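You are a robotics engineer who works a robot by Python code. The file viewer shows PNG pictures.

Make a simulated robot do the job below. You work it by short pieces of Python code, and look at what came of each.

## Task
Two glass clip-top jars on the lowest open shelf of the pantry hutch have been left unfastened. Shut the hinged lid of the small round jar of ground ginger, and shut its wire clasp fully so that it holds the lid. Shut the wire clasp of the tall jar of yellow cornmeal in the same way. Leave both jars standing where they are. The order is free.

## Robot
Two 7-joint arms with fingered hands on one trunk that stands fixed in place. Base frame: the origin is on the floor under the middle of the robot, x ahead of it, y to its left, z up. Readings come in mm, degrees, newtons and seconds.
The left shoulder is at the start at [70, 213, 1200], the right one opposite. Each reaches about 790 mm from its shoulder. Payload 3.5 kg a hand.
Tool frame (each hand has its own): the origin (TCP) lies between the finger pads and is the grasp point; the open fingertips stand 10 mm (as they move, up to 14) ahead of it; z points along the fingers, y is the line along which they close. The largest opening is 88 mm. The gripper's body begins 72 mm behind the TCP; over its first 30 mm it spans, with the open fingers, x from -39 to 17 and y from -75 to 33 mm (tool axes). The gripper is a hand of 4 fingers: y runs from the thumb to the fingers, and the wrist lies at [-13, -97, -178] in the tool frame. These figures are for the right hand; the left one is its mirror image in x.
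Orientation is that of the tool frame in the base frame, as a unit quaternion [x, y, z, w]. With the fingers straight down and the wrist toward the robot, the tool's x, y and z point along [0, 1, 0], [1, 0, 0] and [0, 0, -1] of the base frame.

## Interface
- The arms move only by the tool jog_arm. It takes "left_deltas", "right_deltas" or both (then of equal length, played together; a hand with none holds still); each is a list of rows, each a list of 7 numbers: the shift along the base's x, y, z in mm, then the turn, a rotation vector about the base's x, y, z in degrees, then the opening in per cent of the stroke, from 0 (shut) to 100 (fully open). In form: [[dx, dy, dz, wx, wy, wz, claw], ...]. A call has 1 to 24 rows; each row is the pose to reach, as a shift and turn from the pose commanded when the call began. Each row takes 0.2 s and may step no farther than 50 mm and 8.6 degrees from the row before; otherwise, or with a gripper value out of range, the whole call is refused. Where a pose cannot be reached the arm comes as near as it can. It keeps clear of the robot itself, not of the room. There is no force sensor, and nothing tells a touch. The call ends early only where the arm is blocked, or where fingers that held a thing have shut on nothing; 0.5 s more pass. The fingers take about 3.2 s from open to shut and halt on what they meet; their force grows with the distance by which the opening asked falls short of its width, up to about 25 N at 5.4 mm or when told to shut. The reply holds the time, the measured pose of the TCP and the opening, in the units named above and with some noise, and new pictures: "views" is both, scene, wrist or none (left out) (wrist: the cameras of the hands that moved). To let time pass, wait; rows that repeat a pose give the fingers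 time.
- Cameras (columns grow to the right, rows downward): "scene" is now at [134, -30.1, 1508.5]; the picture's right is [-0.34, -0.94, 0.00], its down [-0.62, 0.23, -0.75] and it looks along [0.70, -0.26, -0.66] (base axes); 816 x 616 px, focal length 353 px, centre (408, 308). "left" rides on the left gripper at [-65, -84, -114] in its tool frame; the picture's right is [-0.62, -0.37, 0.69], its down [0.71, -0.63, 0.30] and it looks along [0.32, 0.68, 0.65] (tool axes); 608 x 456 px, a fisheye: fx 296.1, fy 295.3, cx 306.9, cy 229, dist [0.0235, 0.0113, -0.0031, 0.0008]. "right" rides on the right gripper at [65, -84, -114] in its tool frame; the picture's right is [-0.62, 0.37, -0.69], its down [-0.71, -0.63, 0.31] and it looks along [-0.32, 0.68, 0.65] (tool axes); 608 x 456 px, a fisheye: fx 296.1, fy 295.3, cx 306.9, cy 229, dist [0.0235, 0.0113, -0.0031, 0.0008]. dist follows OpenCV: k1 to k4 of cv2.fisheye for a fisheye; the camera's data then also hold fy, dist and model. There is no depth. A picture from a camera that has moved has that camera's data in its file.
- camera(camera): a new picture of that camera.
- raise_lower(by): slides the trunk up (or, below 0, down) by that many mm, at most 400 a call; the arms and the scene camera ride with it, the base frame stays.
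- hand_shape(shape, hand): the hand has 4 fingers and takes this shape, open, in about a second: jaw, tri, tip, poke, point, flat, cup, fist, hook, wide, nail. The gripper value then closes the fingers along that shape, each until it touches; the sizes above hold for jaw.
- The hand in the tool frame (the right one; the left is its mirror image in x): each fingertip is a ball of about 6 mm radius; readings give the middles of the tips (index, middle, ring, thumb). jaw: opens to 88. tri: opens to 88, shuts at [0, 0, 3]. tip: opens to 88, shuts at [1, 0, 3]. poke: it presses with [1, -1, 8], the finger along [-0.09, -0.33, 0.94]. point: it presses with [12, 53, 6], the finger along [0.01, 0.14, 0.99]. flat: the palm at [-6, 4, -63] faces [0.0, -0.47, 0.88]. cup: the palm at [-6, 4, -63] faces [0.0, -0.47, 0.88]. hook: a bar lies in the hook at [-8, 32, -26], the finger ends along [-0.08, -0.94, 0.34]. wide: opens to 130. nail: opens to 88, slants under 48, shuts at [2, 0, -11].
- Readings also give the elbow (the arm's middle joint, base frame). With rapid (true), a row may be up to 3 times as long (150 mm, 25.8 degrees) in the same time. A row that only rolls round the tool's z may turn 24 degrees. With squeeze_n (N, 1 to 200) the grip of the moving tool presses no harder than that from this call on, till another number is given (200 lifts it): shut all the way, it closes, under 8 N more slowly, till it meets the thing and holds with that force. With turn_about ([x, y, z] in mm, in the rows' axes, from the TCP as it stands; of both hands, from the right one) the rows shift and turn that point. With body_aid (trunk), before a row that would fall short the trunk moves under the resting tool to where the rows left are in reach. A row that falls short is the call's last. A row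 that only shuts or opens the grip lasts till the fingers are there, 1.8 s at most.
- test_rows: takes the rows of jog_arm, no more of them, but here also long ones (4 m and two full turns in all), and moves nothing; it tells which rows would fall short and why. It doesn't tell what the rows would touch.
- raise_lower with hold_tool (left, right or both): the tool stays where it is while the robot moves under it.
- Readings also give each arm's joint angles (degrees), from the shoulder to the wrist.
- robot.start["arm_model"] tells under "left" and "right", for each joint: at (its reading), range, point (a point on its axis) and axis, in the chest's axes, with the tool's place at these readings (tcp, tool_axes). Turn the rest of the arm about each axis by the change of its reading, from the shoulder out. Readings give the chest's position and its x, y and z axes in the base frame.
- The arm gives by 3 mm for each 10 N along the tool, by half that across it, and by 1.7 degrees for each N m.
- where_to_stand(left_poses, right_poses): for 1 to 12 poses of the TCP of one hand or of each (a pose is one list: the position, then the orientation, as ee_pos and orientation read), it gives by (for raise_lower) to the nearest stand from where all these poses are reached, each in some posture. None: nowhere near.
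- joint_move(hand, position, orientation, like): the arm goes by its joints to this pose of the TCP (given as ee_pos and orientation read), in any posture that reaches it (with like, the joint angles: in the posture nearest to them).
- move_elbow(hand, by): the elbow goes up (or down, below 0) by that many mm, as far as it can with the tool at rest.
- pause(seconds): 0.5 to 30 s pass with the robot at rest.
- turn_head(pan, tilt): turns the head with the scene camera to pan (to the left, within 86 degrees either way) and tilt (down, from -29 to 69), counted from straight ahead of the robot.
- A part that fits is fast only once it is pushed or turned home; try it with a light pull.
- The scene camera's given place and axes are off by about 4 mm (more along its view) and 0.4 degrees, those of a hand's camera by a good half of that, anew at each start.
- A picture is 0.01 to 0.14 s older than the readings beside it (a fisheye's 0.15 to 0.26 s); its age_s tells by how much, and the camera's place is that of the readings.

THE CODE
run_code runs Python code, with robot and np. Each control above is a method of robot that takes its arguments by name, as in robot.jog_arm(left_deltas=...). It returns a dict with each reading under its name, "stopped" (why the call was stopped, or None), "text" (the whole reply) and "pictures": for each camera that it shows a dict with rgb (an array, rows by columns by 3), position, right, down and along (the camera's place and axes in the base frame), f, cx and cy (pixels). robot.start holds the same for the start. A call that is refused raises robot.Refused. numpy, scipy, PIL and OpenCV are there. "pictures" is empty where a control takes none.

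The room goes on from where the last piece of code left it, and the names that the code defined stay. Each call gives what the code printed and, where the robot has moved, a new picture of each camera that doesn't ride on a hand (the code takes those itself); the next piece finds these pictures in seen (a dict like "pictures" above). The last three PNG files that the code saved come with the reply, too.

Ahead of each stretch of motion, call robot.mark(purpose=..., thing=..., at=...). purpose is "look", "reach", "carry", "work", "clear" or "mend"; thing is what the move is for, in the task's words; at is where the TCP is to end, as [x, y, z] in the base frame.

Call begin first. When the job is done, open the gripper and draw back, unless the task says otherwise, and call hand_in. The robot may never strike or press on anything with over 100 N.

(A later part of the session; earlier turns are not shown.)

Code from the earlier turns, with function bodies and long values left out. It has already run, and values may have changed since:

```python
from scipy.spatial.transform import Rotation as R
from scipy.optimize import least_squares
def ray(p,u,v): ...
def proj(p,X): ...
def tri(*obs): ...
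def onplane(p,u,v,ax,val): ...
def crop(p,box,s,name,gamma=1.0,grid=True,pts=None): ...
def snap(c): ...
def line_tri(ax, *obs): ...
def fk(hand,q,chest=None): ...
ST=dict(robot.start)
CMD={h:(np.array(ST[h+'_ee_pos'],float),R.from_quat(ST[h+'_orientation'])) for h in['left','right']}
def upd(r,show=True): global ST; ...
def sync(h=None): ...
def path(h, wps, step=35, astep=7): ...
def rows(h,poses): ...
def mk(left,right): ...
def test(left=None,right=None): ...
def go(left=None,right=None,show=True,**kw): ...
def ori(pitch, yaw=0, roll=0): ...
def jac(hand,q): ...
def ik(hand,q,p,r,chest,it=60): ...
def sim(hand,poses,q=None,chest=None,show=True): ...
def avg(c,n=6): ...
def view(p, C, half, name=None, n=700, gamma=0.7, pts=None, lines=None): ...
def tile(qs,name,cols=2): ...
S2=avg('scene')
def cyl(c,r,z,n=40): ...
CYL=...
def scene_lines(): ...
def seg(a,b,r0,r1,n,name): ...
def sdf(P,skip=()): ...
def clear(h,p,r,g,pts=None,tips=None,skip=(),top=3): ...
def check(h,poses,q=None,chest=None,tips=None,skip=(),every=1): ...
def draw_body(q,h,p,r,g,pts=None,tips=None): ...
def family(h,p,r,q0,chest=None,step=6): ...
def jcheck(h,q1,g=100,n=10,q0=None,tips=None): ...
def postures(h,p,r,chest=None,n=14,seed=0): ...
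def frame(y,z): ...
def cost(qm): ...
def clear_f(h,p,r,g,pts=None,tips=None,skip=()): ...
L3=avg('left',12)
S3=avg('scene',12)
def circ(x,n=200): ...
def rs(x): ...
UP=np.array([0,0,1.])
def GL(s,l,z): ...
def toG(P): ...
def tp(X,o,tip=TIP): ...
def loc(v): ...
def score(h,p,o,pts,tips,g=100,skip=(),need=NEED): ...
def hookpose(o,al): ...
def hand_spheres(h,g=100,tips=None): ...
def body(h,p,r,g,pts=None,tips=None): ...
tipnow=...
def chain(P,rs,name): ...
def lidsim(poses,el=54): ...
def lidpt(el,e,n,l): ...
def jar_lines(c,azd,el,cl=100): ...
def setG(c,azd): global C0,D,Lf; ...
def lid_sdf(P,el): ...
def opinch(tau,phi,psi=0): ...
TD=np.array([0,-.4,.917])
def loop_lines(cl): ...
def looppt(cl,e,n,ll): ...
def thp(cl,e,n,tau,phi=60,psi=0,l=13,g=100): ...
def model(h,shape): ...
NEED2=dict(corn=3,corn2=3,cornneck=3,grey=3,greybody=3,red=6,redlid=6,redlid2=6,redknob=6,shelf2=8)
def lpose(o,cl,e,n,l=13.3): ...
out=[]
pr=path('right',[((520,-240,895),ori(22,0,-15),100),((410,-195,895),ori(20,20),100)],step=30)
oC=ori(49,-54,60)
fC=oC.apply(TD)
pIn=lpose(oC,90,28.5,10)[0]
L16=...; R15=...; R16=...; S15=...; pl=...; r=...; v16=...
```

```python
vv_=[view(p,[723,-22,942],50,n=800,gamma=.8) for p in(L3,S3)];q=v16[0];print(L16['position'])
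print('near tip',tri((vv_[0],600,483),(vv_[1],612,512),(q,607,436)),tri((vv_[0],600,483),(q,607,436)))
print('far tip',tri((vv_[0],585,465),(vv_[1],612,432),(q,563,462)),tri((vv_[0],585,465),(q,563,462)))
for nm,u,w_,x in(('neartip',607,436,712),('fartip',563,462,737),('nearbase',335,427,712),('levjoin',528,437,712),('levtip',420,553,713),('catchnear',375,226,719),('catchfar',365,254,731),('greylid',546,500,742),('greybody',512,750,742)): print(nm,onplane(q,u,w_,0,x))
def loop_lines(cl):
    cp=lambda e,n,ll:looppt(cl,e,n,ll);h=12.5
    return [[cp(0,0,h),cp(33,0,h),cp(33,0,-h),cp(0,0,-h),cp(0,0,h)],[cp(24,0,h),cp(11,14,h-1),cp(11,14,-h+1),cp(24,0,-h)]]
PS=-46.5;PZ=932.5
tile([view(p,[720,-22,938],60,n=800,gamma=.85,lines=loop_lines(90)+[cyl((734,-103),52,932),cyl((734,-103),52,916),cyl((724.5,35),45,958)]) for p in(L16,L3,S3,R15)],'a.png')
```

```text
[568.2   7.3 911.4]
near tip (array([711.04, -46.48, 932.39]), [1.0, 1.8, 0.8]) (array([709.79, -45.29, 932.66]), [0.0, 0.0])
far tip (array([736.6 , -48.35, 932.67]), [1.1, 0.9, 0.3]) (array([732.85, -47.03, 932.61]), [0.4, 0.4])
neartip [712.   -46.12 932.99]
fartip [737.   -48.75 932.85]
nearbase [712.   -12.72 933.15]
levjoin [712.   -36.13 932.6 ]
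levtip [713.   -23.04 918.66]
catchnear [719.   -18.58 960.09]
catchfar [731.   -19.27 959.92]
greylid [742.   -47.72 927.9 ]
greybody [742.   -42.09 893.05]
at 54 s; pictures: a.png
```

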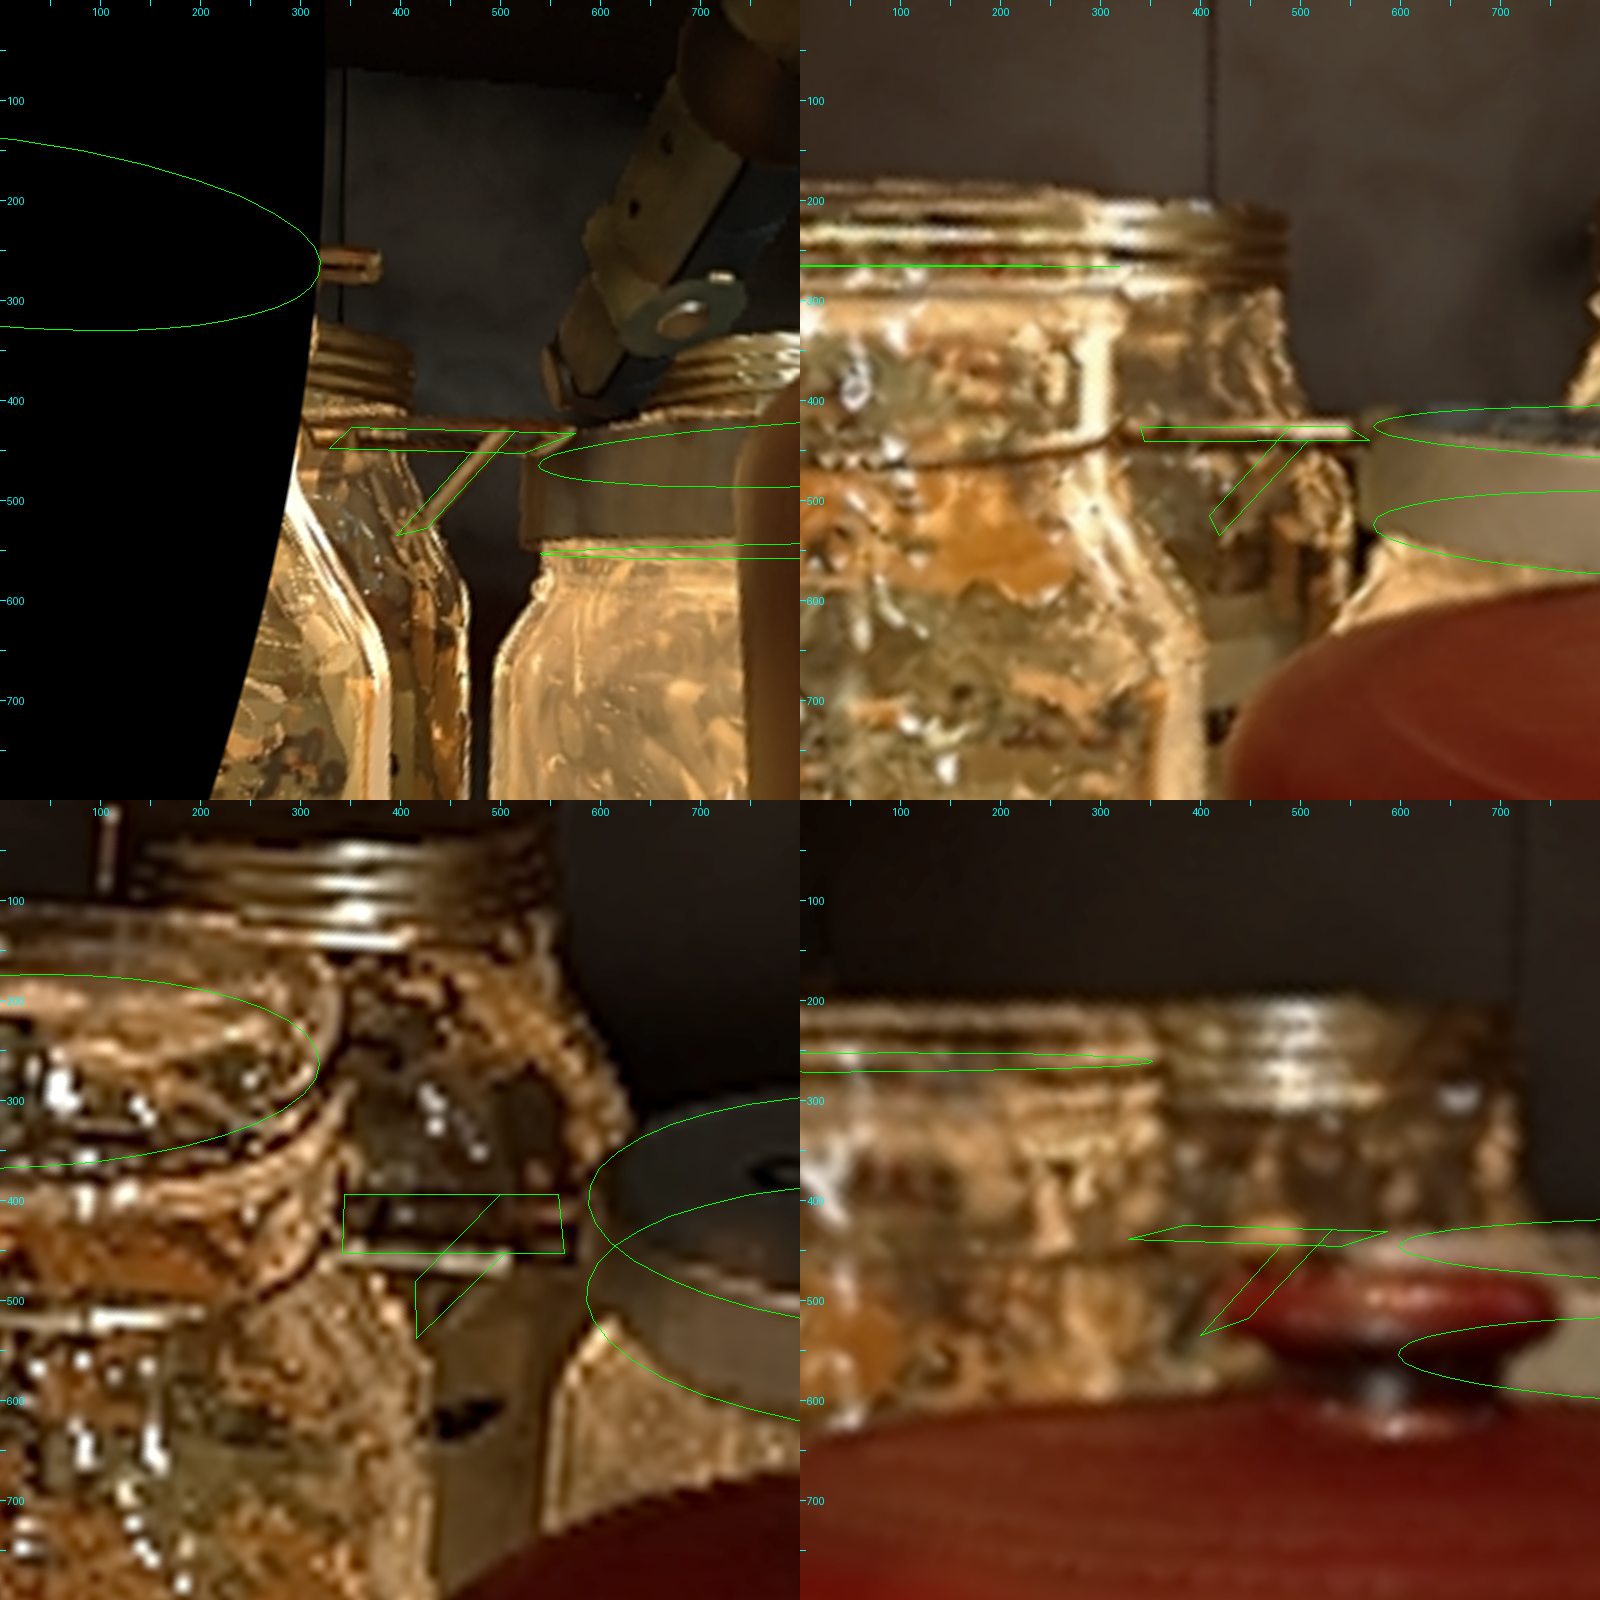

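```python
CYL['grey']=((734,-101.5),53,916,934);CYL['greybody']=((734,-101.5),59,735,905);CYL['greyneck']=((734,-101.5),52,905,916)
OFF=np.array([1.4,2.3,.5]);THl=np.array(ST['left_fingertips'][3]);TSl=THl-8*TD
def lp(cl,e,n,l=12.5,o=None):
    o=oC if o is None else o
    return (tp(looppt(cl,e,n,l),o,TSl)+OFF,o,100)
wp=[lp(90,26.5,7,26),lp(90,26.5,10.5,12.5)]
wq=[lp(78,27,8.5),lp(63,27.5,8),lp(48,28,8),lp(35,28.5,8),lp(22,29,8)]
pl=path('left',wp+wq,step=8)
plc=[(p-OFF,o,g) for p,o,g in pl]
check('left',plc);t=test(pl,None)
o_=sim('left',plc,show=False);mc=min(clear_f('left',p,r_,g,x[2]) for (p,r_,g),x in zip(plc,o_));print(mc)
if mc>2 and 'fall short:' not in t['text']:
    robot.mark(purpose='work',thing='wire clasp of the cornmeal jar',at=lp(0,30,7)[0].round().tolist())
    r=go(left=pl,show=False);print(ST['left_fingertips'],tipnow('left',3))
    L17=avg('left',6);S17=avg('scene',3);R17=avg('right',4)
    crop(L17,(0,0,608,456),2,'a.png',.8,pts=[tipnow('left',3)])
    tile([view(p,[720,-18,942],50,n=800,gamma=.8,lines=loop_lines(22)+[cyl((724.5,35),45,958)],pts=[tipnow('left',3)]) for p in(L17,R17)],'b.png')
```

```text
[685 -88 951] [129   7  47  62 -16  -9 -99] e 0 elb [312 228 991] [(10, 'grey', 'thumb'), (18, 'greyneck', 'thumb'), (18, 'red', 'cam')]
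[690 -86 945] [128   7  46  61 -17  -9 -99] e 0 elb [316 228 986] [(9, 'grey', 'thumb'), (13, 'greyneck', 'thumb'), (17, 'greybody', 'thumb')]
[695 -84 940] [ 127    7   46   59  -17  -10 -100] e 0 elb [319 227 981] [(9, 'grey', 'thumb'), (11, 'greyneck', 'thumb'), (12, 'greybody', 'thumb')]
[702 -84 938] [ 125    6   46   57  -18  -11 -100] e 0 elb [323 223 975] [(6, 'grey', 'thumb'), (8, 'greyneck', 'thumb'), (9, 'greybody', 'thumb')]
[709 -84 936] [ 124    5   46   54  -18  -12 -100] e 0 elb [327 218 969] [(4, 'grey', 'thumb'), (6, 'greyneck', 'thumb'), (7, 'greybody', 'thumb')]
[709 -86 944] [124   5  47  52 -17 -14 -99] e 0 elb [326 215 970] [(3, 'grey', 'thumb'), (7, 'greyneck', 'thumb'), (14, 'greybody', 'thumb')]
[709 -86 948] [124   4  47  52 -17 -14 -99] e 0 elb [326 214 971] [(3, 'grey', 'thumb'), (10, 'greyneck', 'thumb'), (17, 'red', 'cam')]
[709 -86 952] [124   4  47  51 -17 -15 -99] e 0 elb [325 213 972] [(3, 'grey', 'thumb'), (14, 'greyneck', 'thumb'), (19, 'red', 'cam')]
[709 -84 960] [125   4  47  50 -17 -16 -98] e 0 elb [324 213 974] [(7, 'grey', 'thumb'), (21, 'greyneck', 'thumb'), (21, 'redlid', 'cam')]
[709 -81 966] [125   4  47  49 -17 -17 -98] e 0 elb [323 214 975] [(13, 'grey', 'thumb'), (19, 'cornneck', 'thumb'), (24, 'redlid', 'cam')]
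[709 -76 971] [125   5  48  49 -17 -18 -98] e 0 elb [322 216 977] [(15, 'cornneck', 'thumb'), (20, 'grey', 'thumb'), (29, 'redlid', 'cam')]
every row is in reach
left fingertips at the last pose, as now bent (base frame): [[700.0, -122.0, 984.0], [707.0, -119.0, 996.0], [710.0, -115.0, 1009.0], [720.0, -30.0, 953.0]]
2.770977678390736
left err [-0.45  1.01 -1.54] ang [ 0.01  0.26 -0.13]
[[-5.1, 48.3, 1.4], [8.7, 49.6, 3.4], [22.5, 50.1, 0.2], [0.2, -49.5, 1.3]] [720.02 -27.9  951.57]
at 57 s; pictures: scene, a.png, b.png
```

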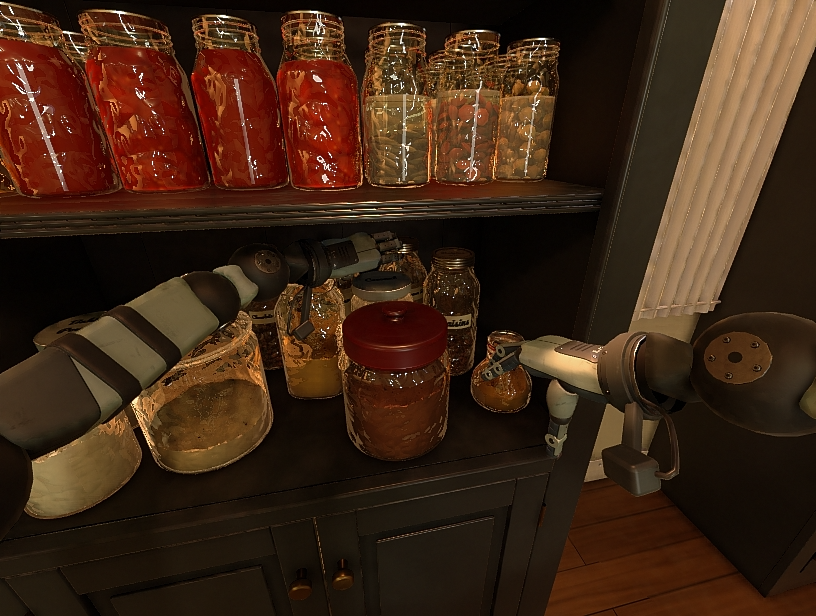

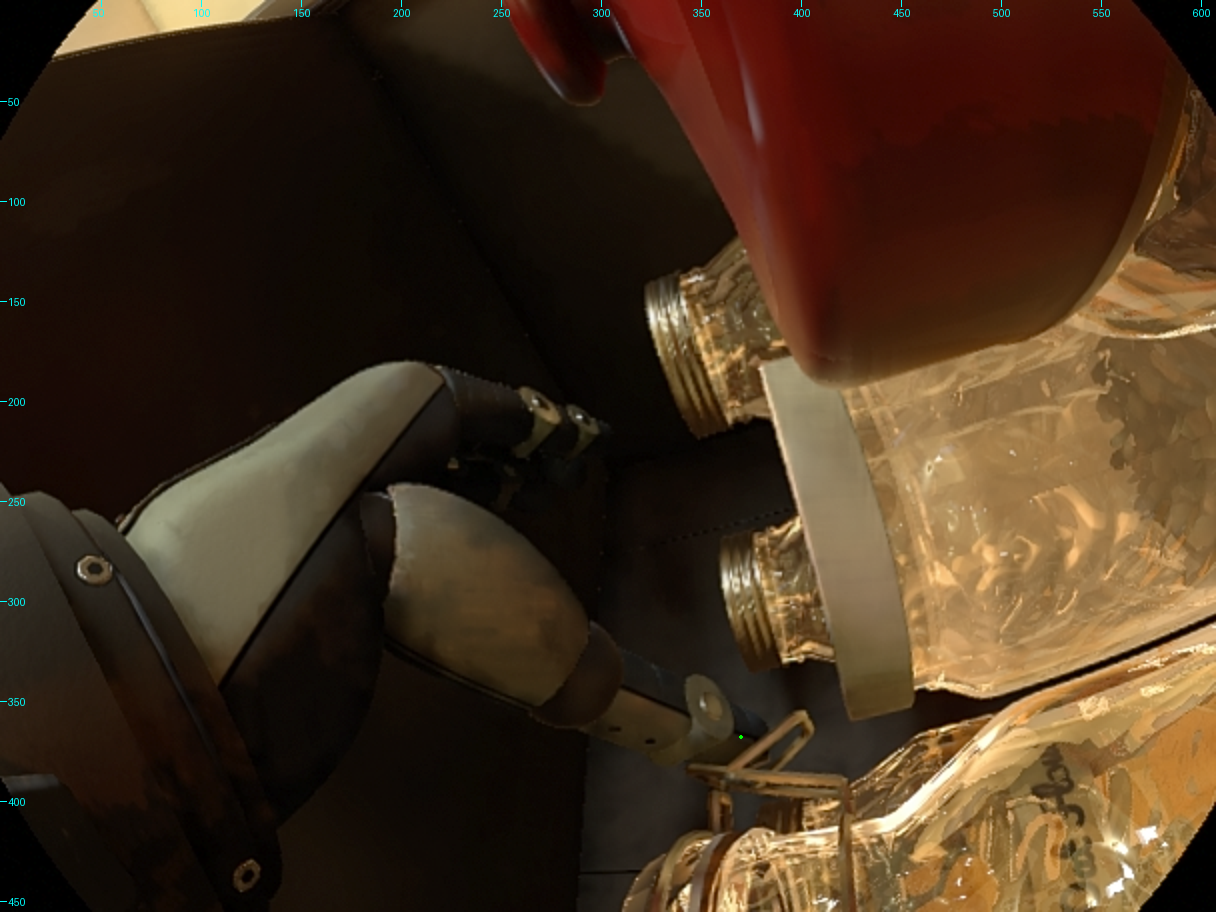

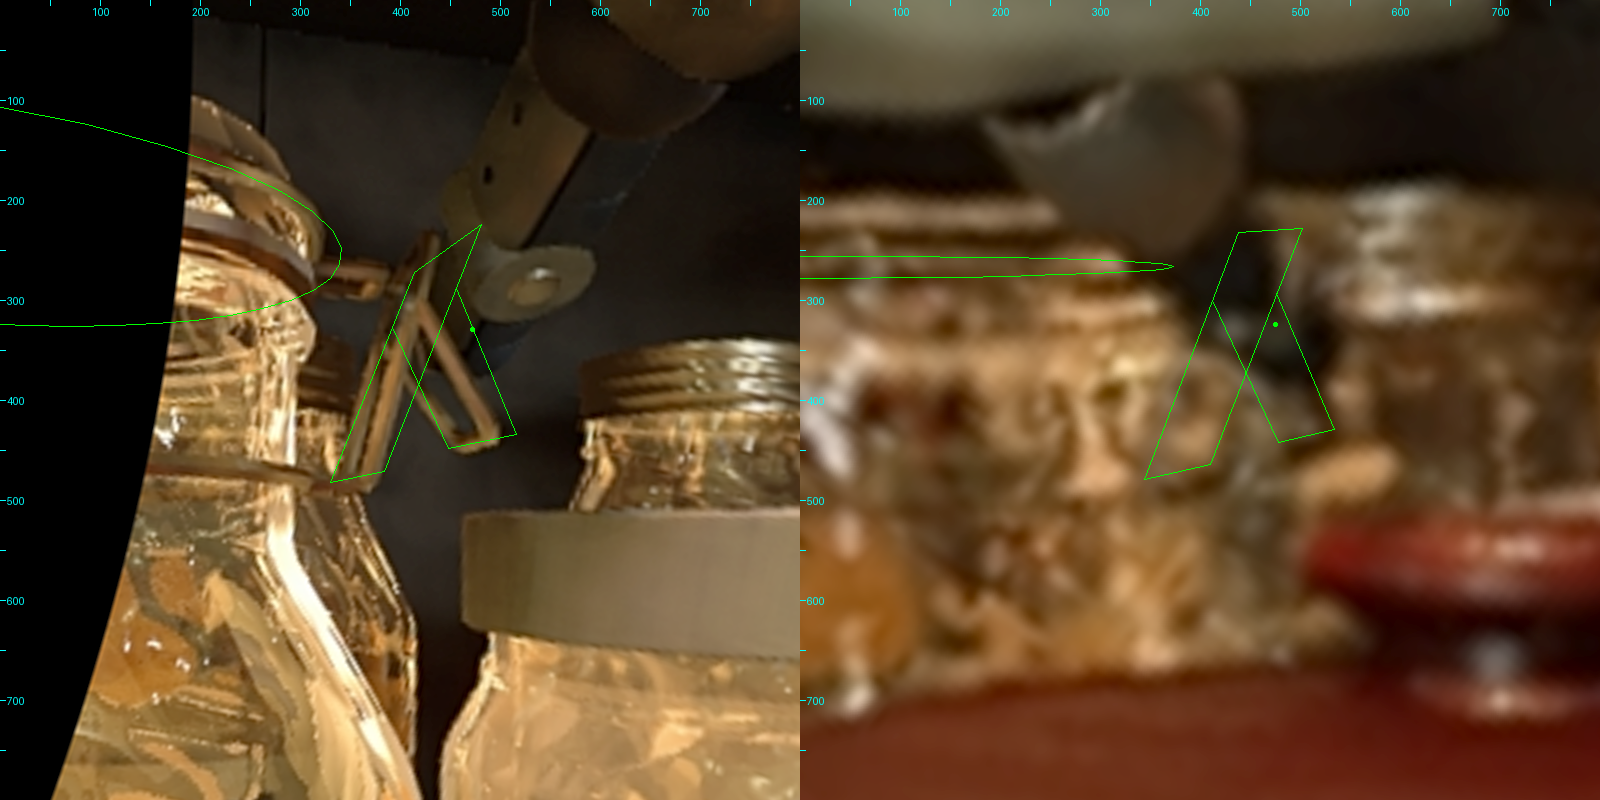

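```python
ls=[cyl((734,-101.5),53,933),cyl((724.5,35),55,740),cyl((586,-95),76,917),cyl((746,-231),40,969)]
tile([view(p,[715,-50,870],190,n=800,gamma=.65,lines=ls) for p in(S15,S17)]+[view(p,[720,-60,930],120,n=800,gamma=.65,lines=ls) for p in(R15,R17)],'a.png')
tile([view(p,[725,-70,920],100,n=800,gamma=.8,lines=ls+[cyl((734,-101.5),53,917)]) for p in(L16,L17)],'b.png')
```

```text
at 57 s; pictures: a.png, b.png
```

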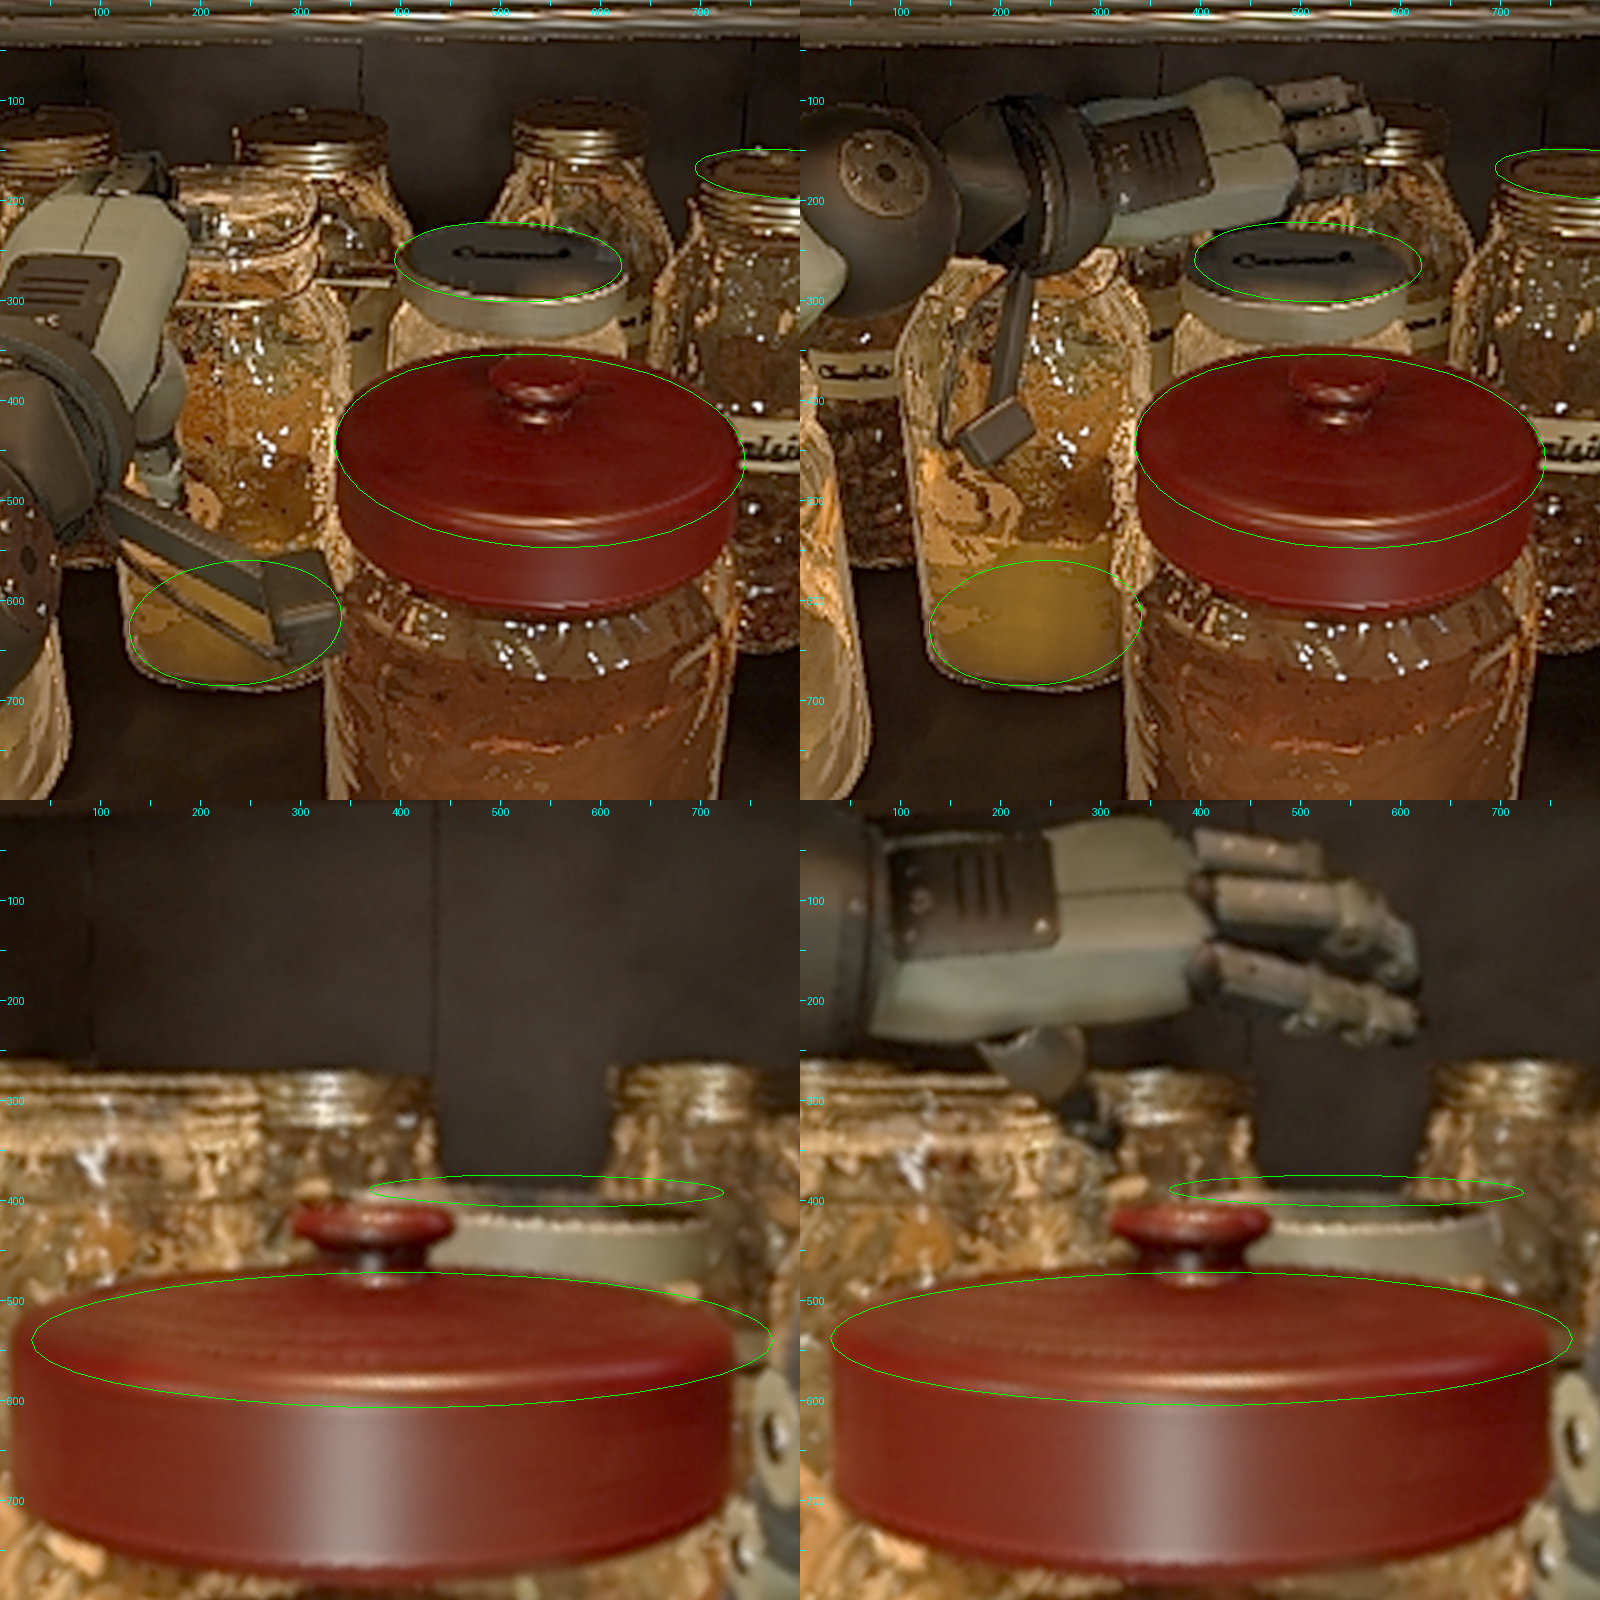

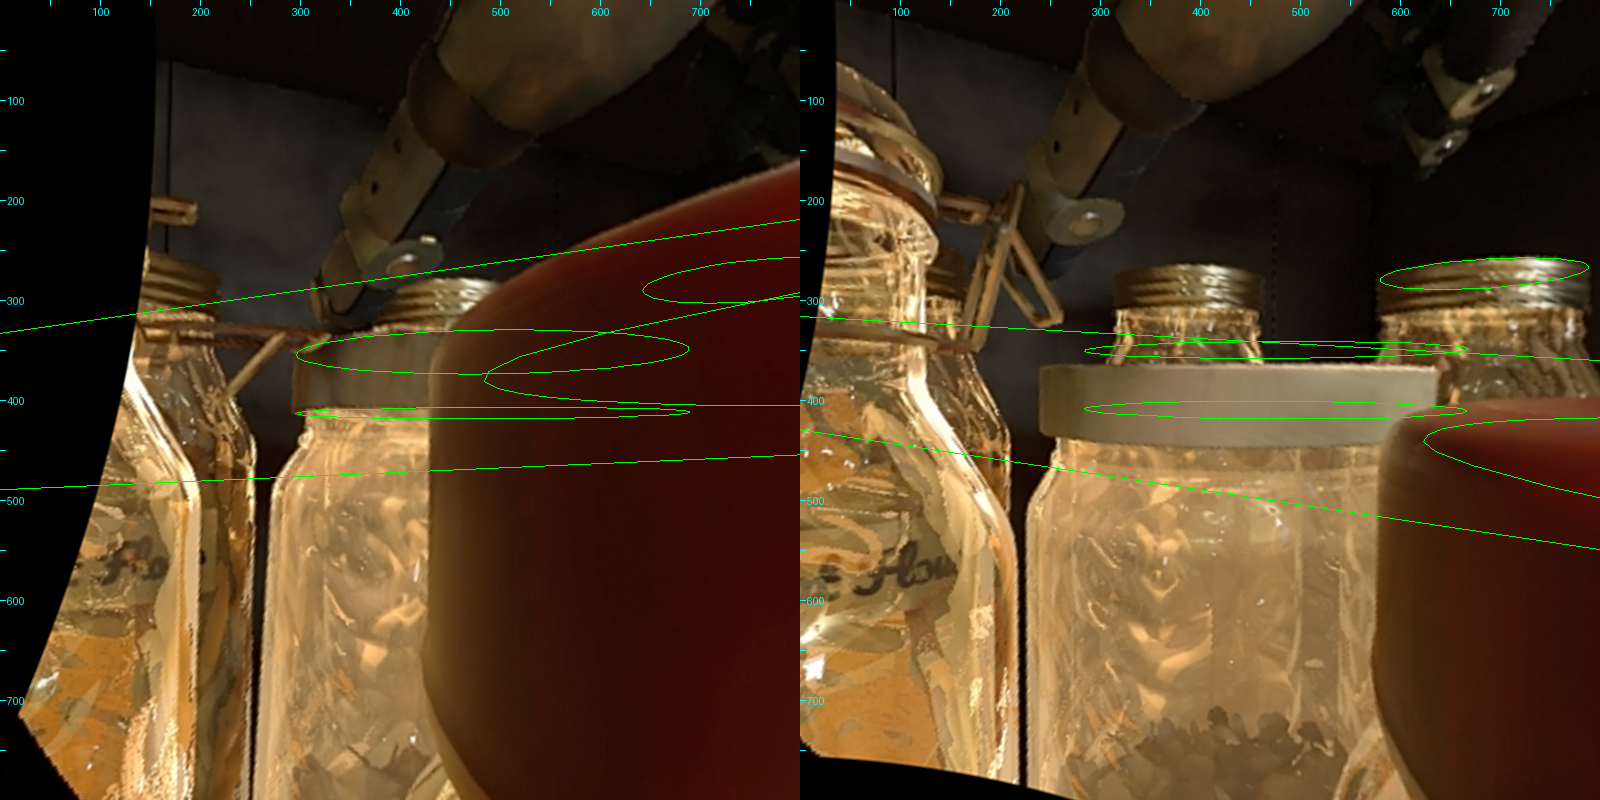

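```python
L17=avg('left',12);S17=avg('scene',8);R17=avg('right',8);print(L17['position'])
q17=view(L17,[720,-18,945],30,'a.png',n=1200,gamma=.6)
tile([view(p,[715,25,830],120,n=800,gamma=.7) for p in(S2,S17)]+[view(p,[720,-15,945],50,n=800,gamma=.7) for p in(R16,R17)],'b.png')
```

```text
[597.8  22.2 925.2]
at 57 s; pictures: a.png, b.png
```

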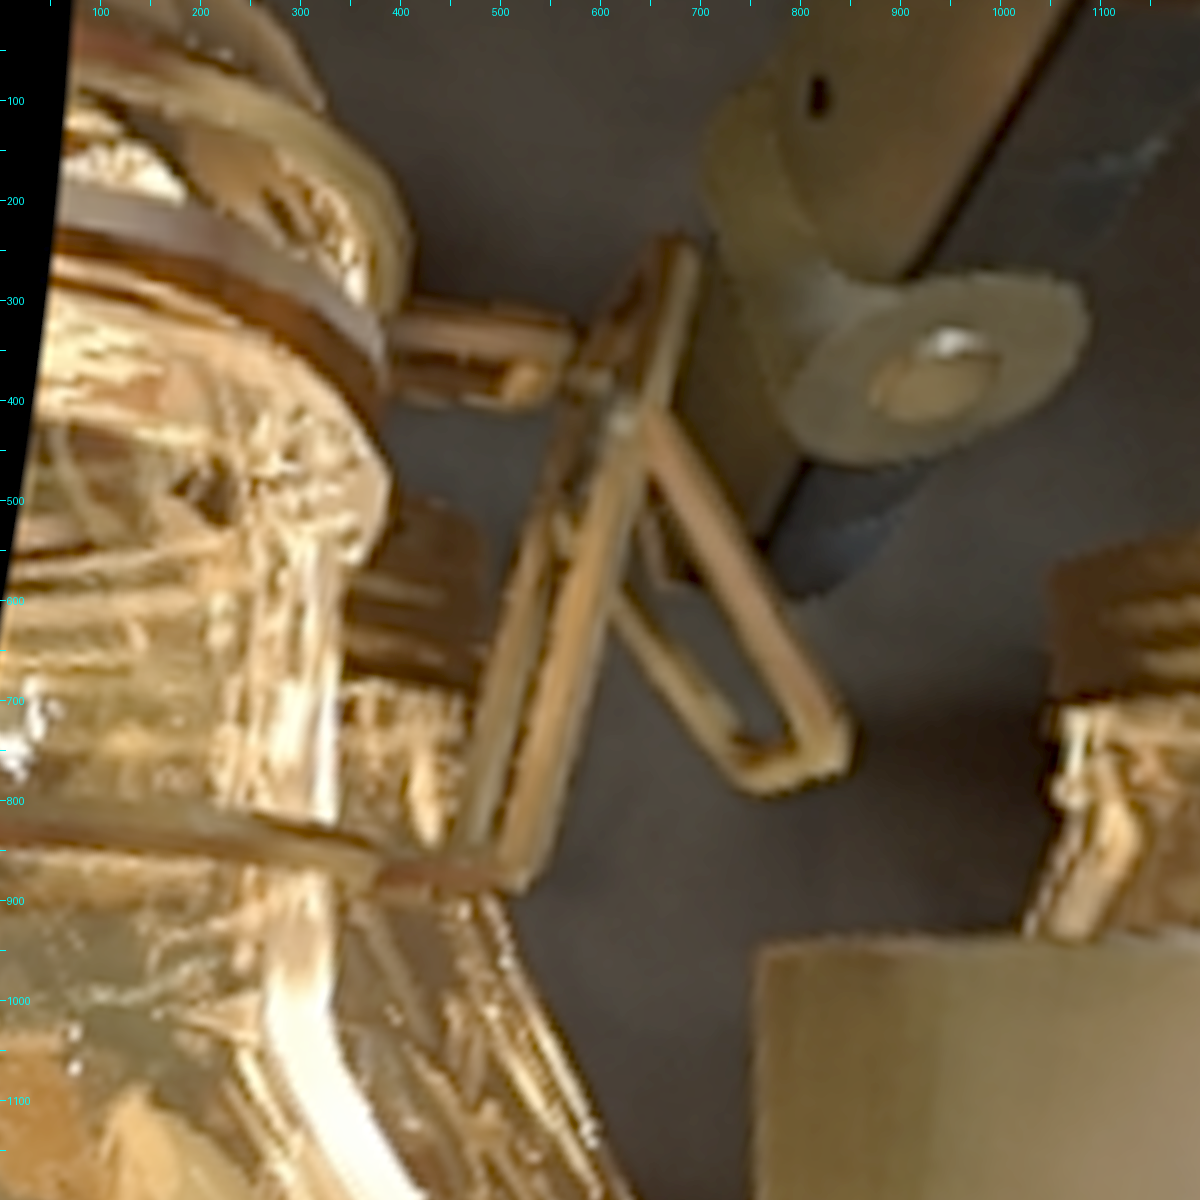

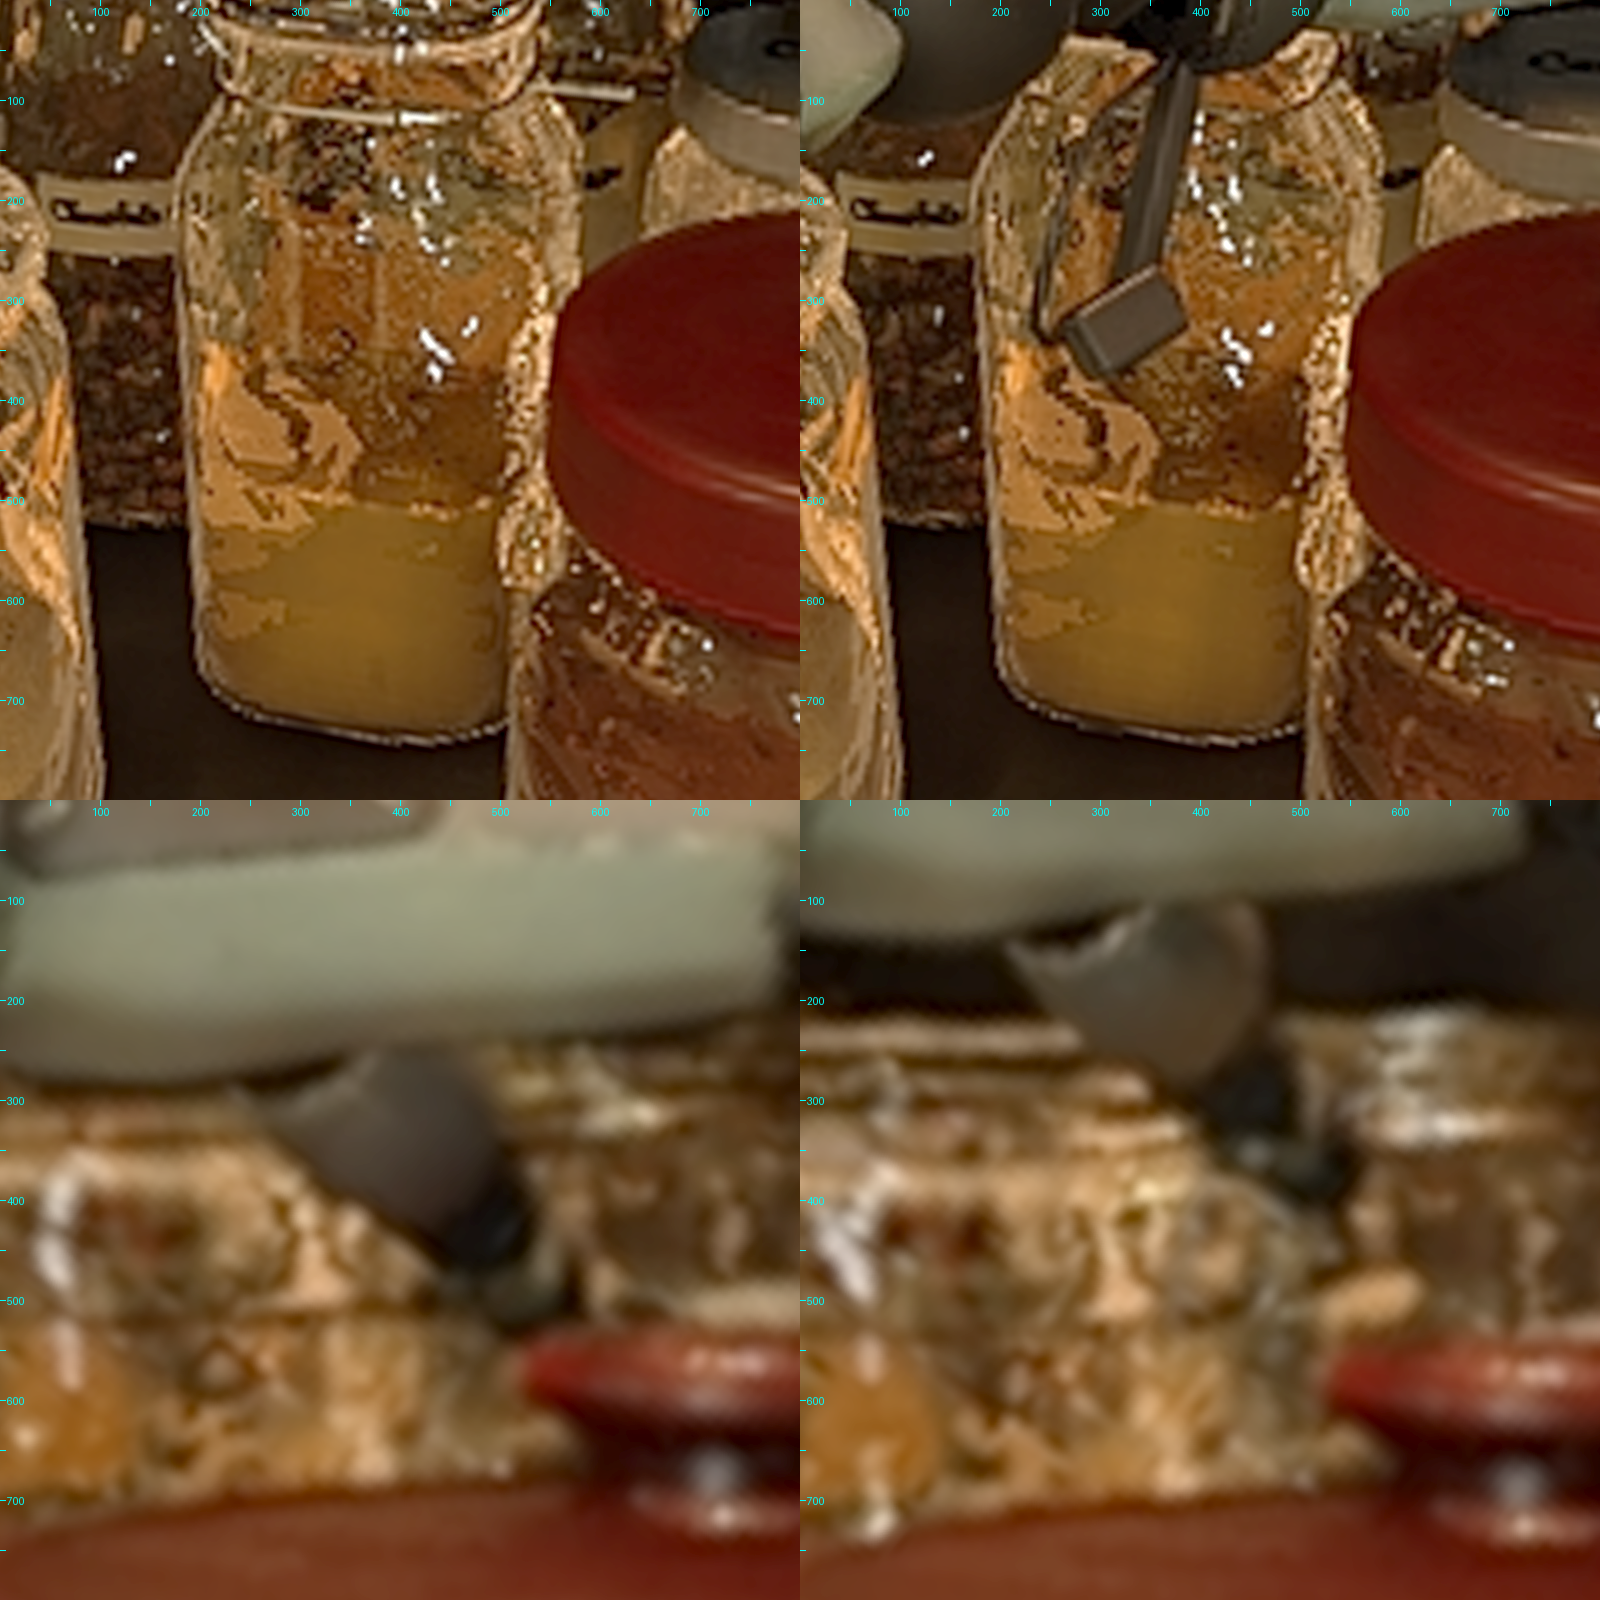

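```python
def cpts(x,cl):
    cx,cy,cz,hd,h,Ln,ej,el_,nl,ce,cz2,chh=x[:12]
    a=np.radians(hd);ax=np.array([np.cos(a),np.sin(a),0]);out_=np.array([ax[1],-ax[0],0]);c=np.array([cx,cy,cz])
    cc,sc=np.cos(np.radians(cl)),np.sin(np.radians(cl));f=lambda e,n,s:c+s*ax+(e*sc+n*cc)*out_+(e*cc-n*sc)*UP
    return dict(nb=f(0,0,-h),fb=f(0,0,h),nt=f(Ln,0,-h),ft=f(Ln,0,h),nj=f(ej,0,-h),nl=f(el_,nl,-h*.8),fl=f(el_,nl,h*.8),nc=c-chh*ax+ce*out_+cz2*UP,fc=c+chh*ax+ce*out_+cz2*UP)
OB=[(v16[0],12,dict(nt=(605,436),ft=(563,460),nj=(528,437),nl=(420,553),nc=(370,226),fc=(363,254))),(vv_[0],12,dict(nt=(600,483),ft=(585,465))),
(q17,13,dict(nb=(520,872),fb=(468,860),nt=(680,252),ft=(592,365),nj=(637,415),nl=(832,745),fl=(750,776),nc=(555,335),fc=(525,385)))]
def rs(x):
    o=[]
    for q,i,d in OB:
        P=cpts(x,x[i])
        for k,uv in d.items(): o+=list((proj(q,P[k])-uv)/q['f']*296)
    return np.r_[o,(x[4]-12)*1.,(x[11]-5)*1.]
x0=[724,-13,932.5,-4,12,33,23,10,14,4,27,5,90,15];s=least_squares(rs,x0);XF=s.x;print(XF,np.abs(s.fun).max())
for k,v_ in cpts(XF,XF[13]).items(): print(k,v_,cpts(XF,0)[k])
Rl=R.from_quat(ST['left_orientation']);T=tipnow('left',3);fdir=Rl.apply(TD)
def dth(P,T): 
    k=np.clip((P-T)@fdir,-40,0);return np.linalg.norm(P-T-k*fdir)
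def dwire(a,b,T): return min(dth(a+(b-a)*t,T) for t in np.linspace(0,1,60))
P=cpts(XF,XF[13]);print('now: side',dwire(P['nb'],P['nt'],T),'top',dwire(P['nt'],P['ft'],T),'lever',dwire(P['nj'],P['nl'],T),'catch',dwire(P['nc'],P['fc'],T))
P=cpts(XF,0)
for d_ in((0,8,0),(-4,8,3),(-6,8,5),(-4,8,9),(-2,8,12),(-7,8,9)):
    T2=T+d_;print(d_,np.round([dwire(P['nb'],P['nt'],T2),dwire(P['nt'],P['ft'],T2),dwire(P['nj'],P['nl'],T2),dwire(P['nc'],P['fc'],T2)],1))
```

```text
[731.18 -15.96 932.01  -7.97  11.94  31.94  23.06   9.58  13.84   2.72  28.64   5.51  87.81  13.5 ] 2.3886175102673857
nb [719.35 -14.31 932.01] [719.35 -14.31 932.01]
fb [743.01 -17.62 932.01] [743.01 -17.62 932.01]
nt [718.32 -21.69 963.06] [719.35 -14.31 963.94]
ft [741.98 -25.   963.06] [743.01 -17.62 963.94]
nj [718.61 -19.64 954.43] [719.35 -14.31 955.07]
nl [719.54 -30.19 938.09] [719.8  -28.35 941.59]
fl [738.47 -32.83 938.09] [738.73 -31.   941.59]
nc [725.35 -17.9  960.65] [725.35 -17.9  960.65]
fc [736.26 -19.42 960.65] [736.26 -19.42 960.65]
now: side 8.626357360773747 top 11.473937605316953 lever 5.495555167122261 catch 14.517783158879244
(0, 8, 0) [ 5.6 12.2  1.5 10.7]
(-4, 8, 3) [ 6.5 11.4  4.9 11.3]
(-6, 8, 5) [ 7.7 10.7  7.3 12.2]
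(-4, 8, 9) [6.5 7.3 8.5 9.5]
(-2, 8, 12) [ 5.7  5.8 10.3  8.1]
(-7, 8, 9) [ 8.4  9.1 10.1 12.5]
at 57 s; pictures: none, as the robot has not moved
```

```python
p,o=CMD['left']
r=go(left=[(p+[-.5,2.7,1],o,100),(p+[-1,5.3,2],o,100)],show=False);print(ST['left_fingertips'],tipnow('left',3))
L18=avg('left',8);S18=avg('scene',5)
q18=view(L18,[720,-18,945],30,n=800,gamma=.6);tile([view(L17,[720,-18,945],30,n=800,gamma=.6),q18],'a.png')
tile([view(p,[715,25,830],120,n=800,gamma=.7) for p in(S17,S18)],'b.png')
```

```text
left err [ 0.15 -1.19 -0.24] ang [-0.11  0.19 -0.19]
[[-5.1, 48.3, 1.4], [8.7, 49.6, 3.4], [22.5, 50.1, 0.2], [-1.6, -47.8, 2.0]] [719.19 -27.07 953.6 ]
at 58 s; pictures: scene, a.png, b.png
```

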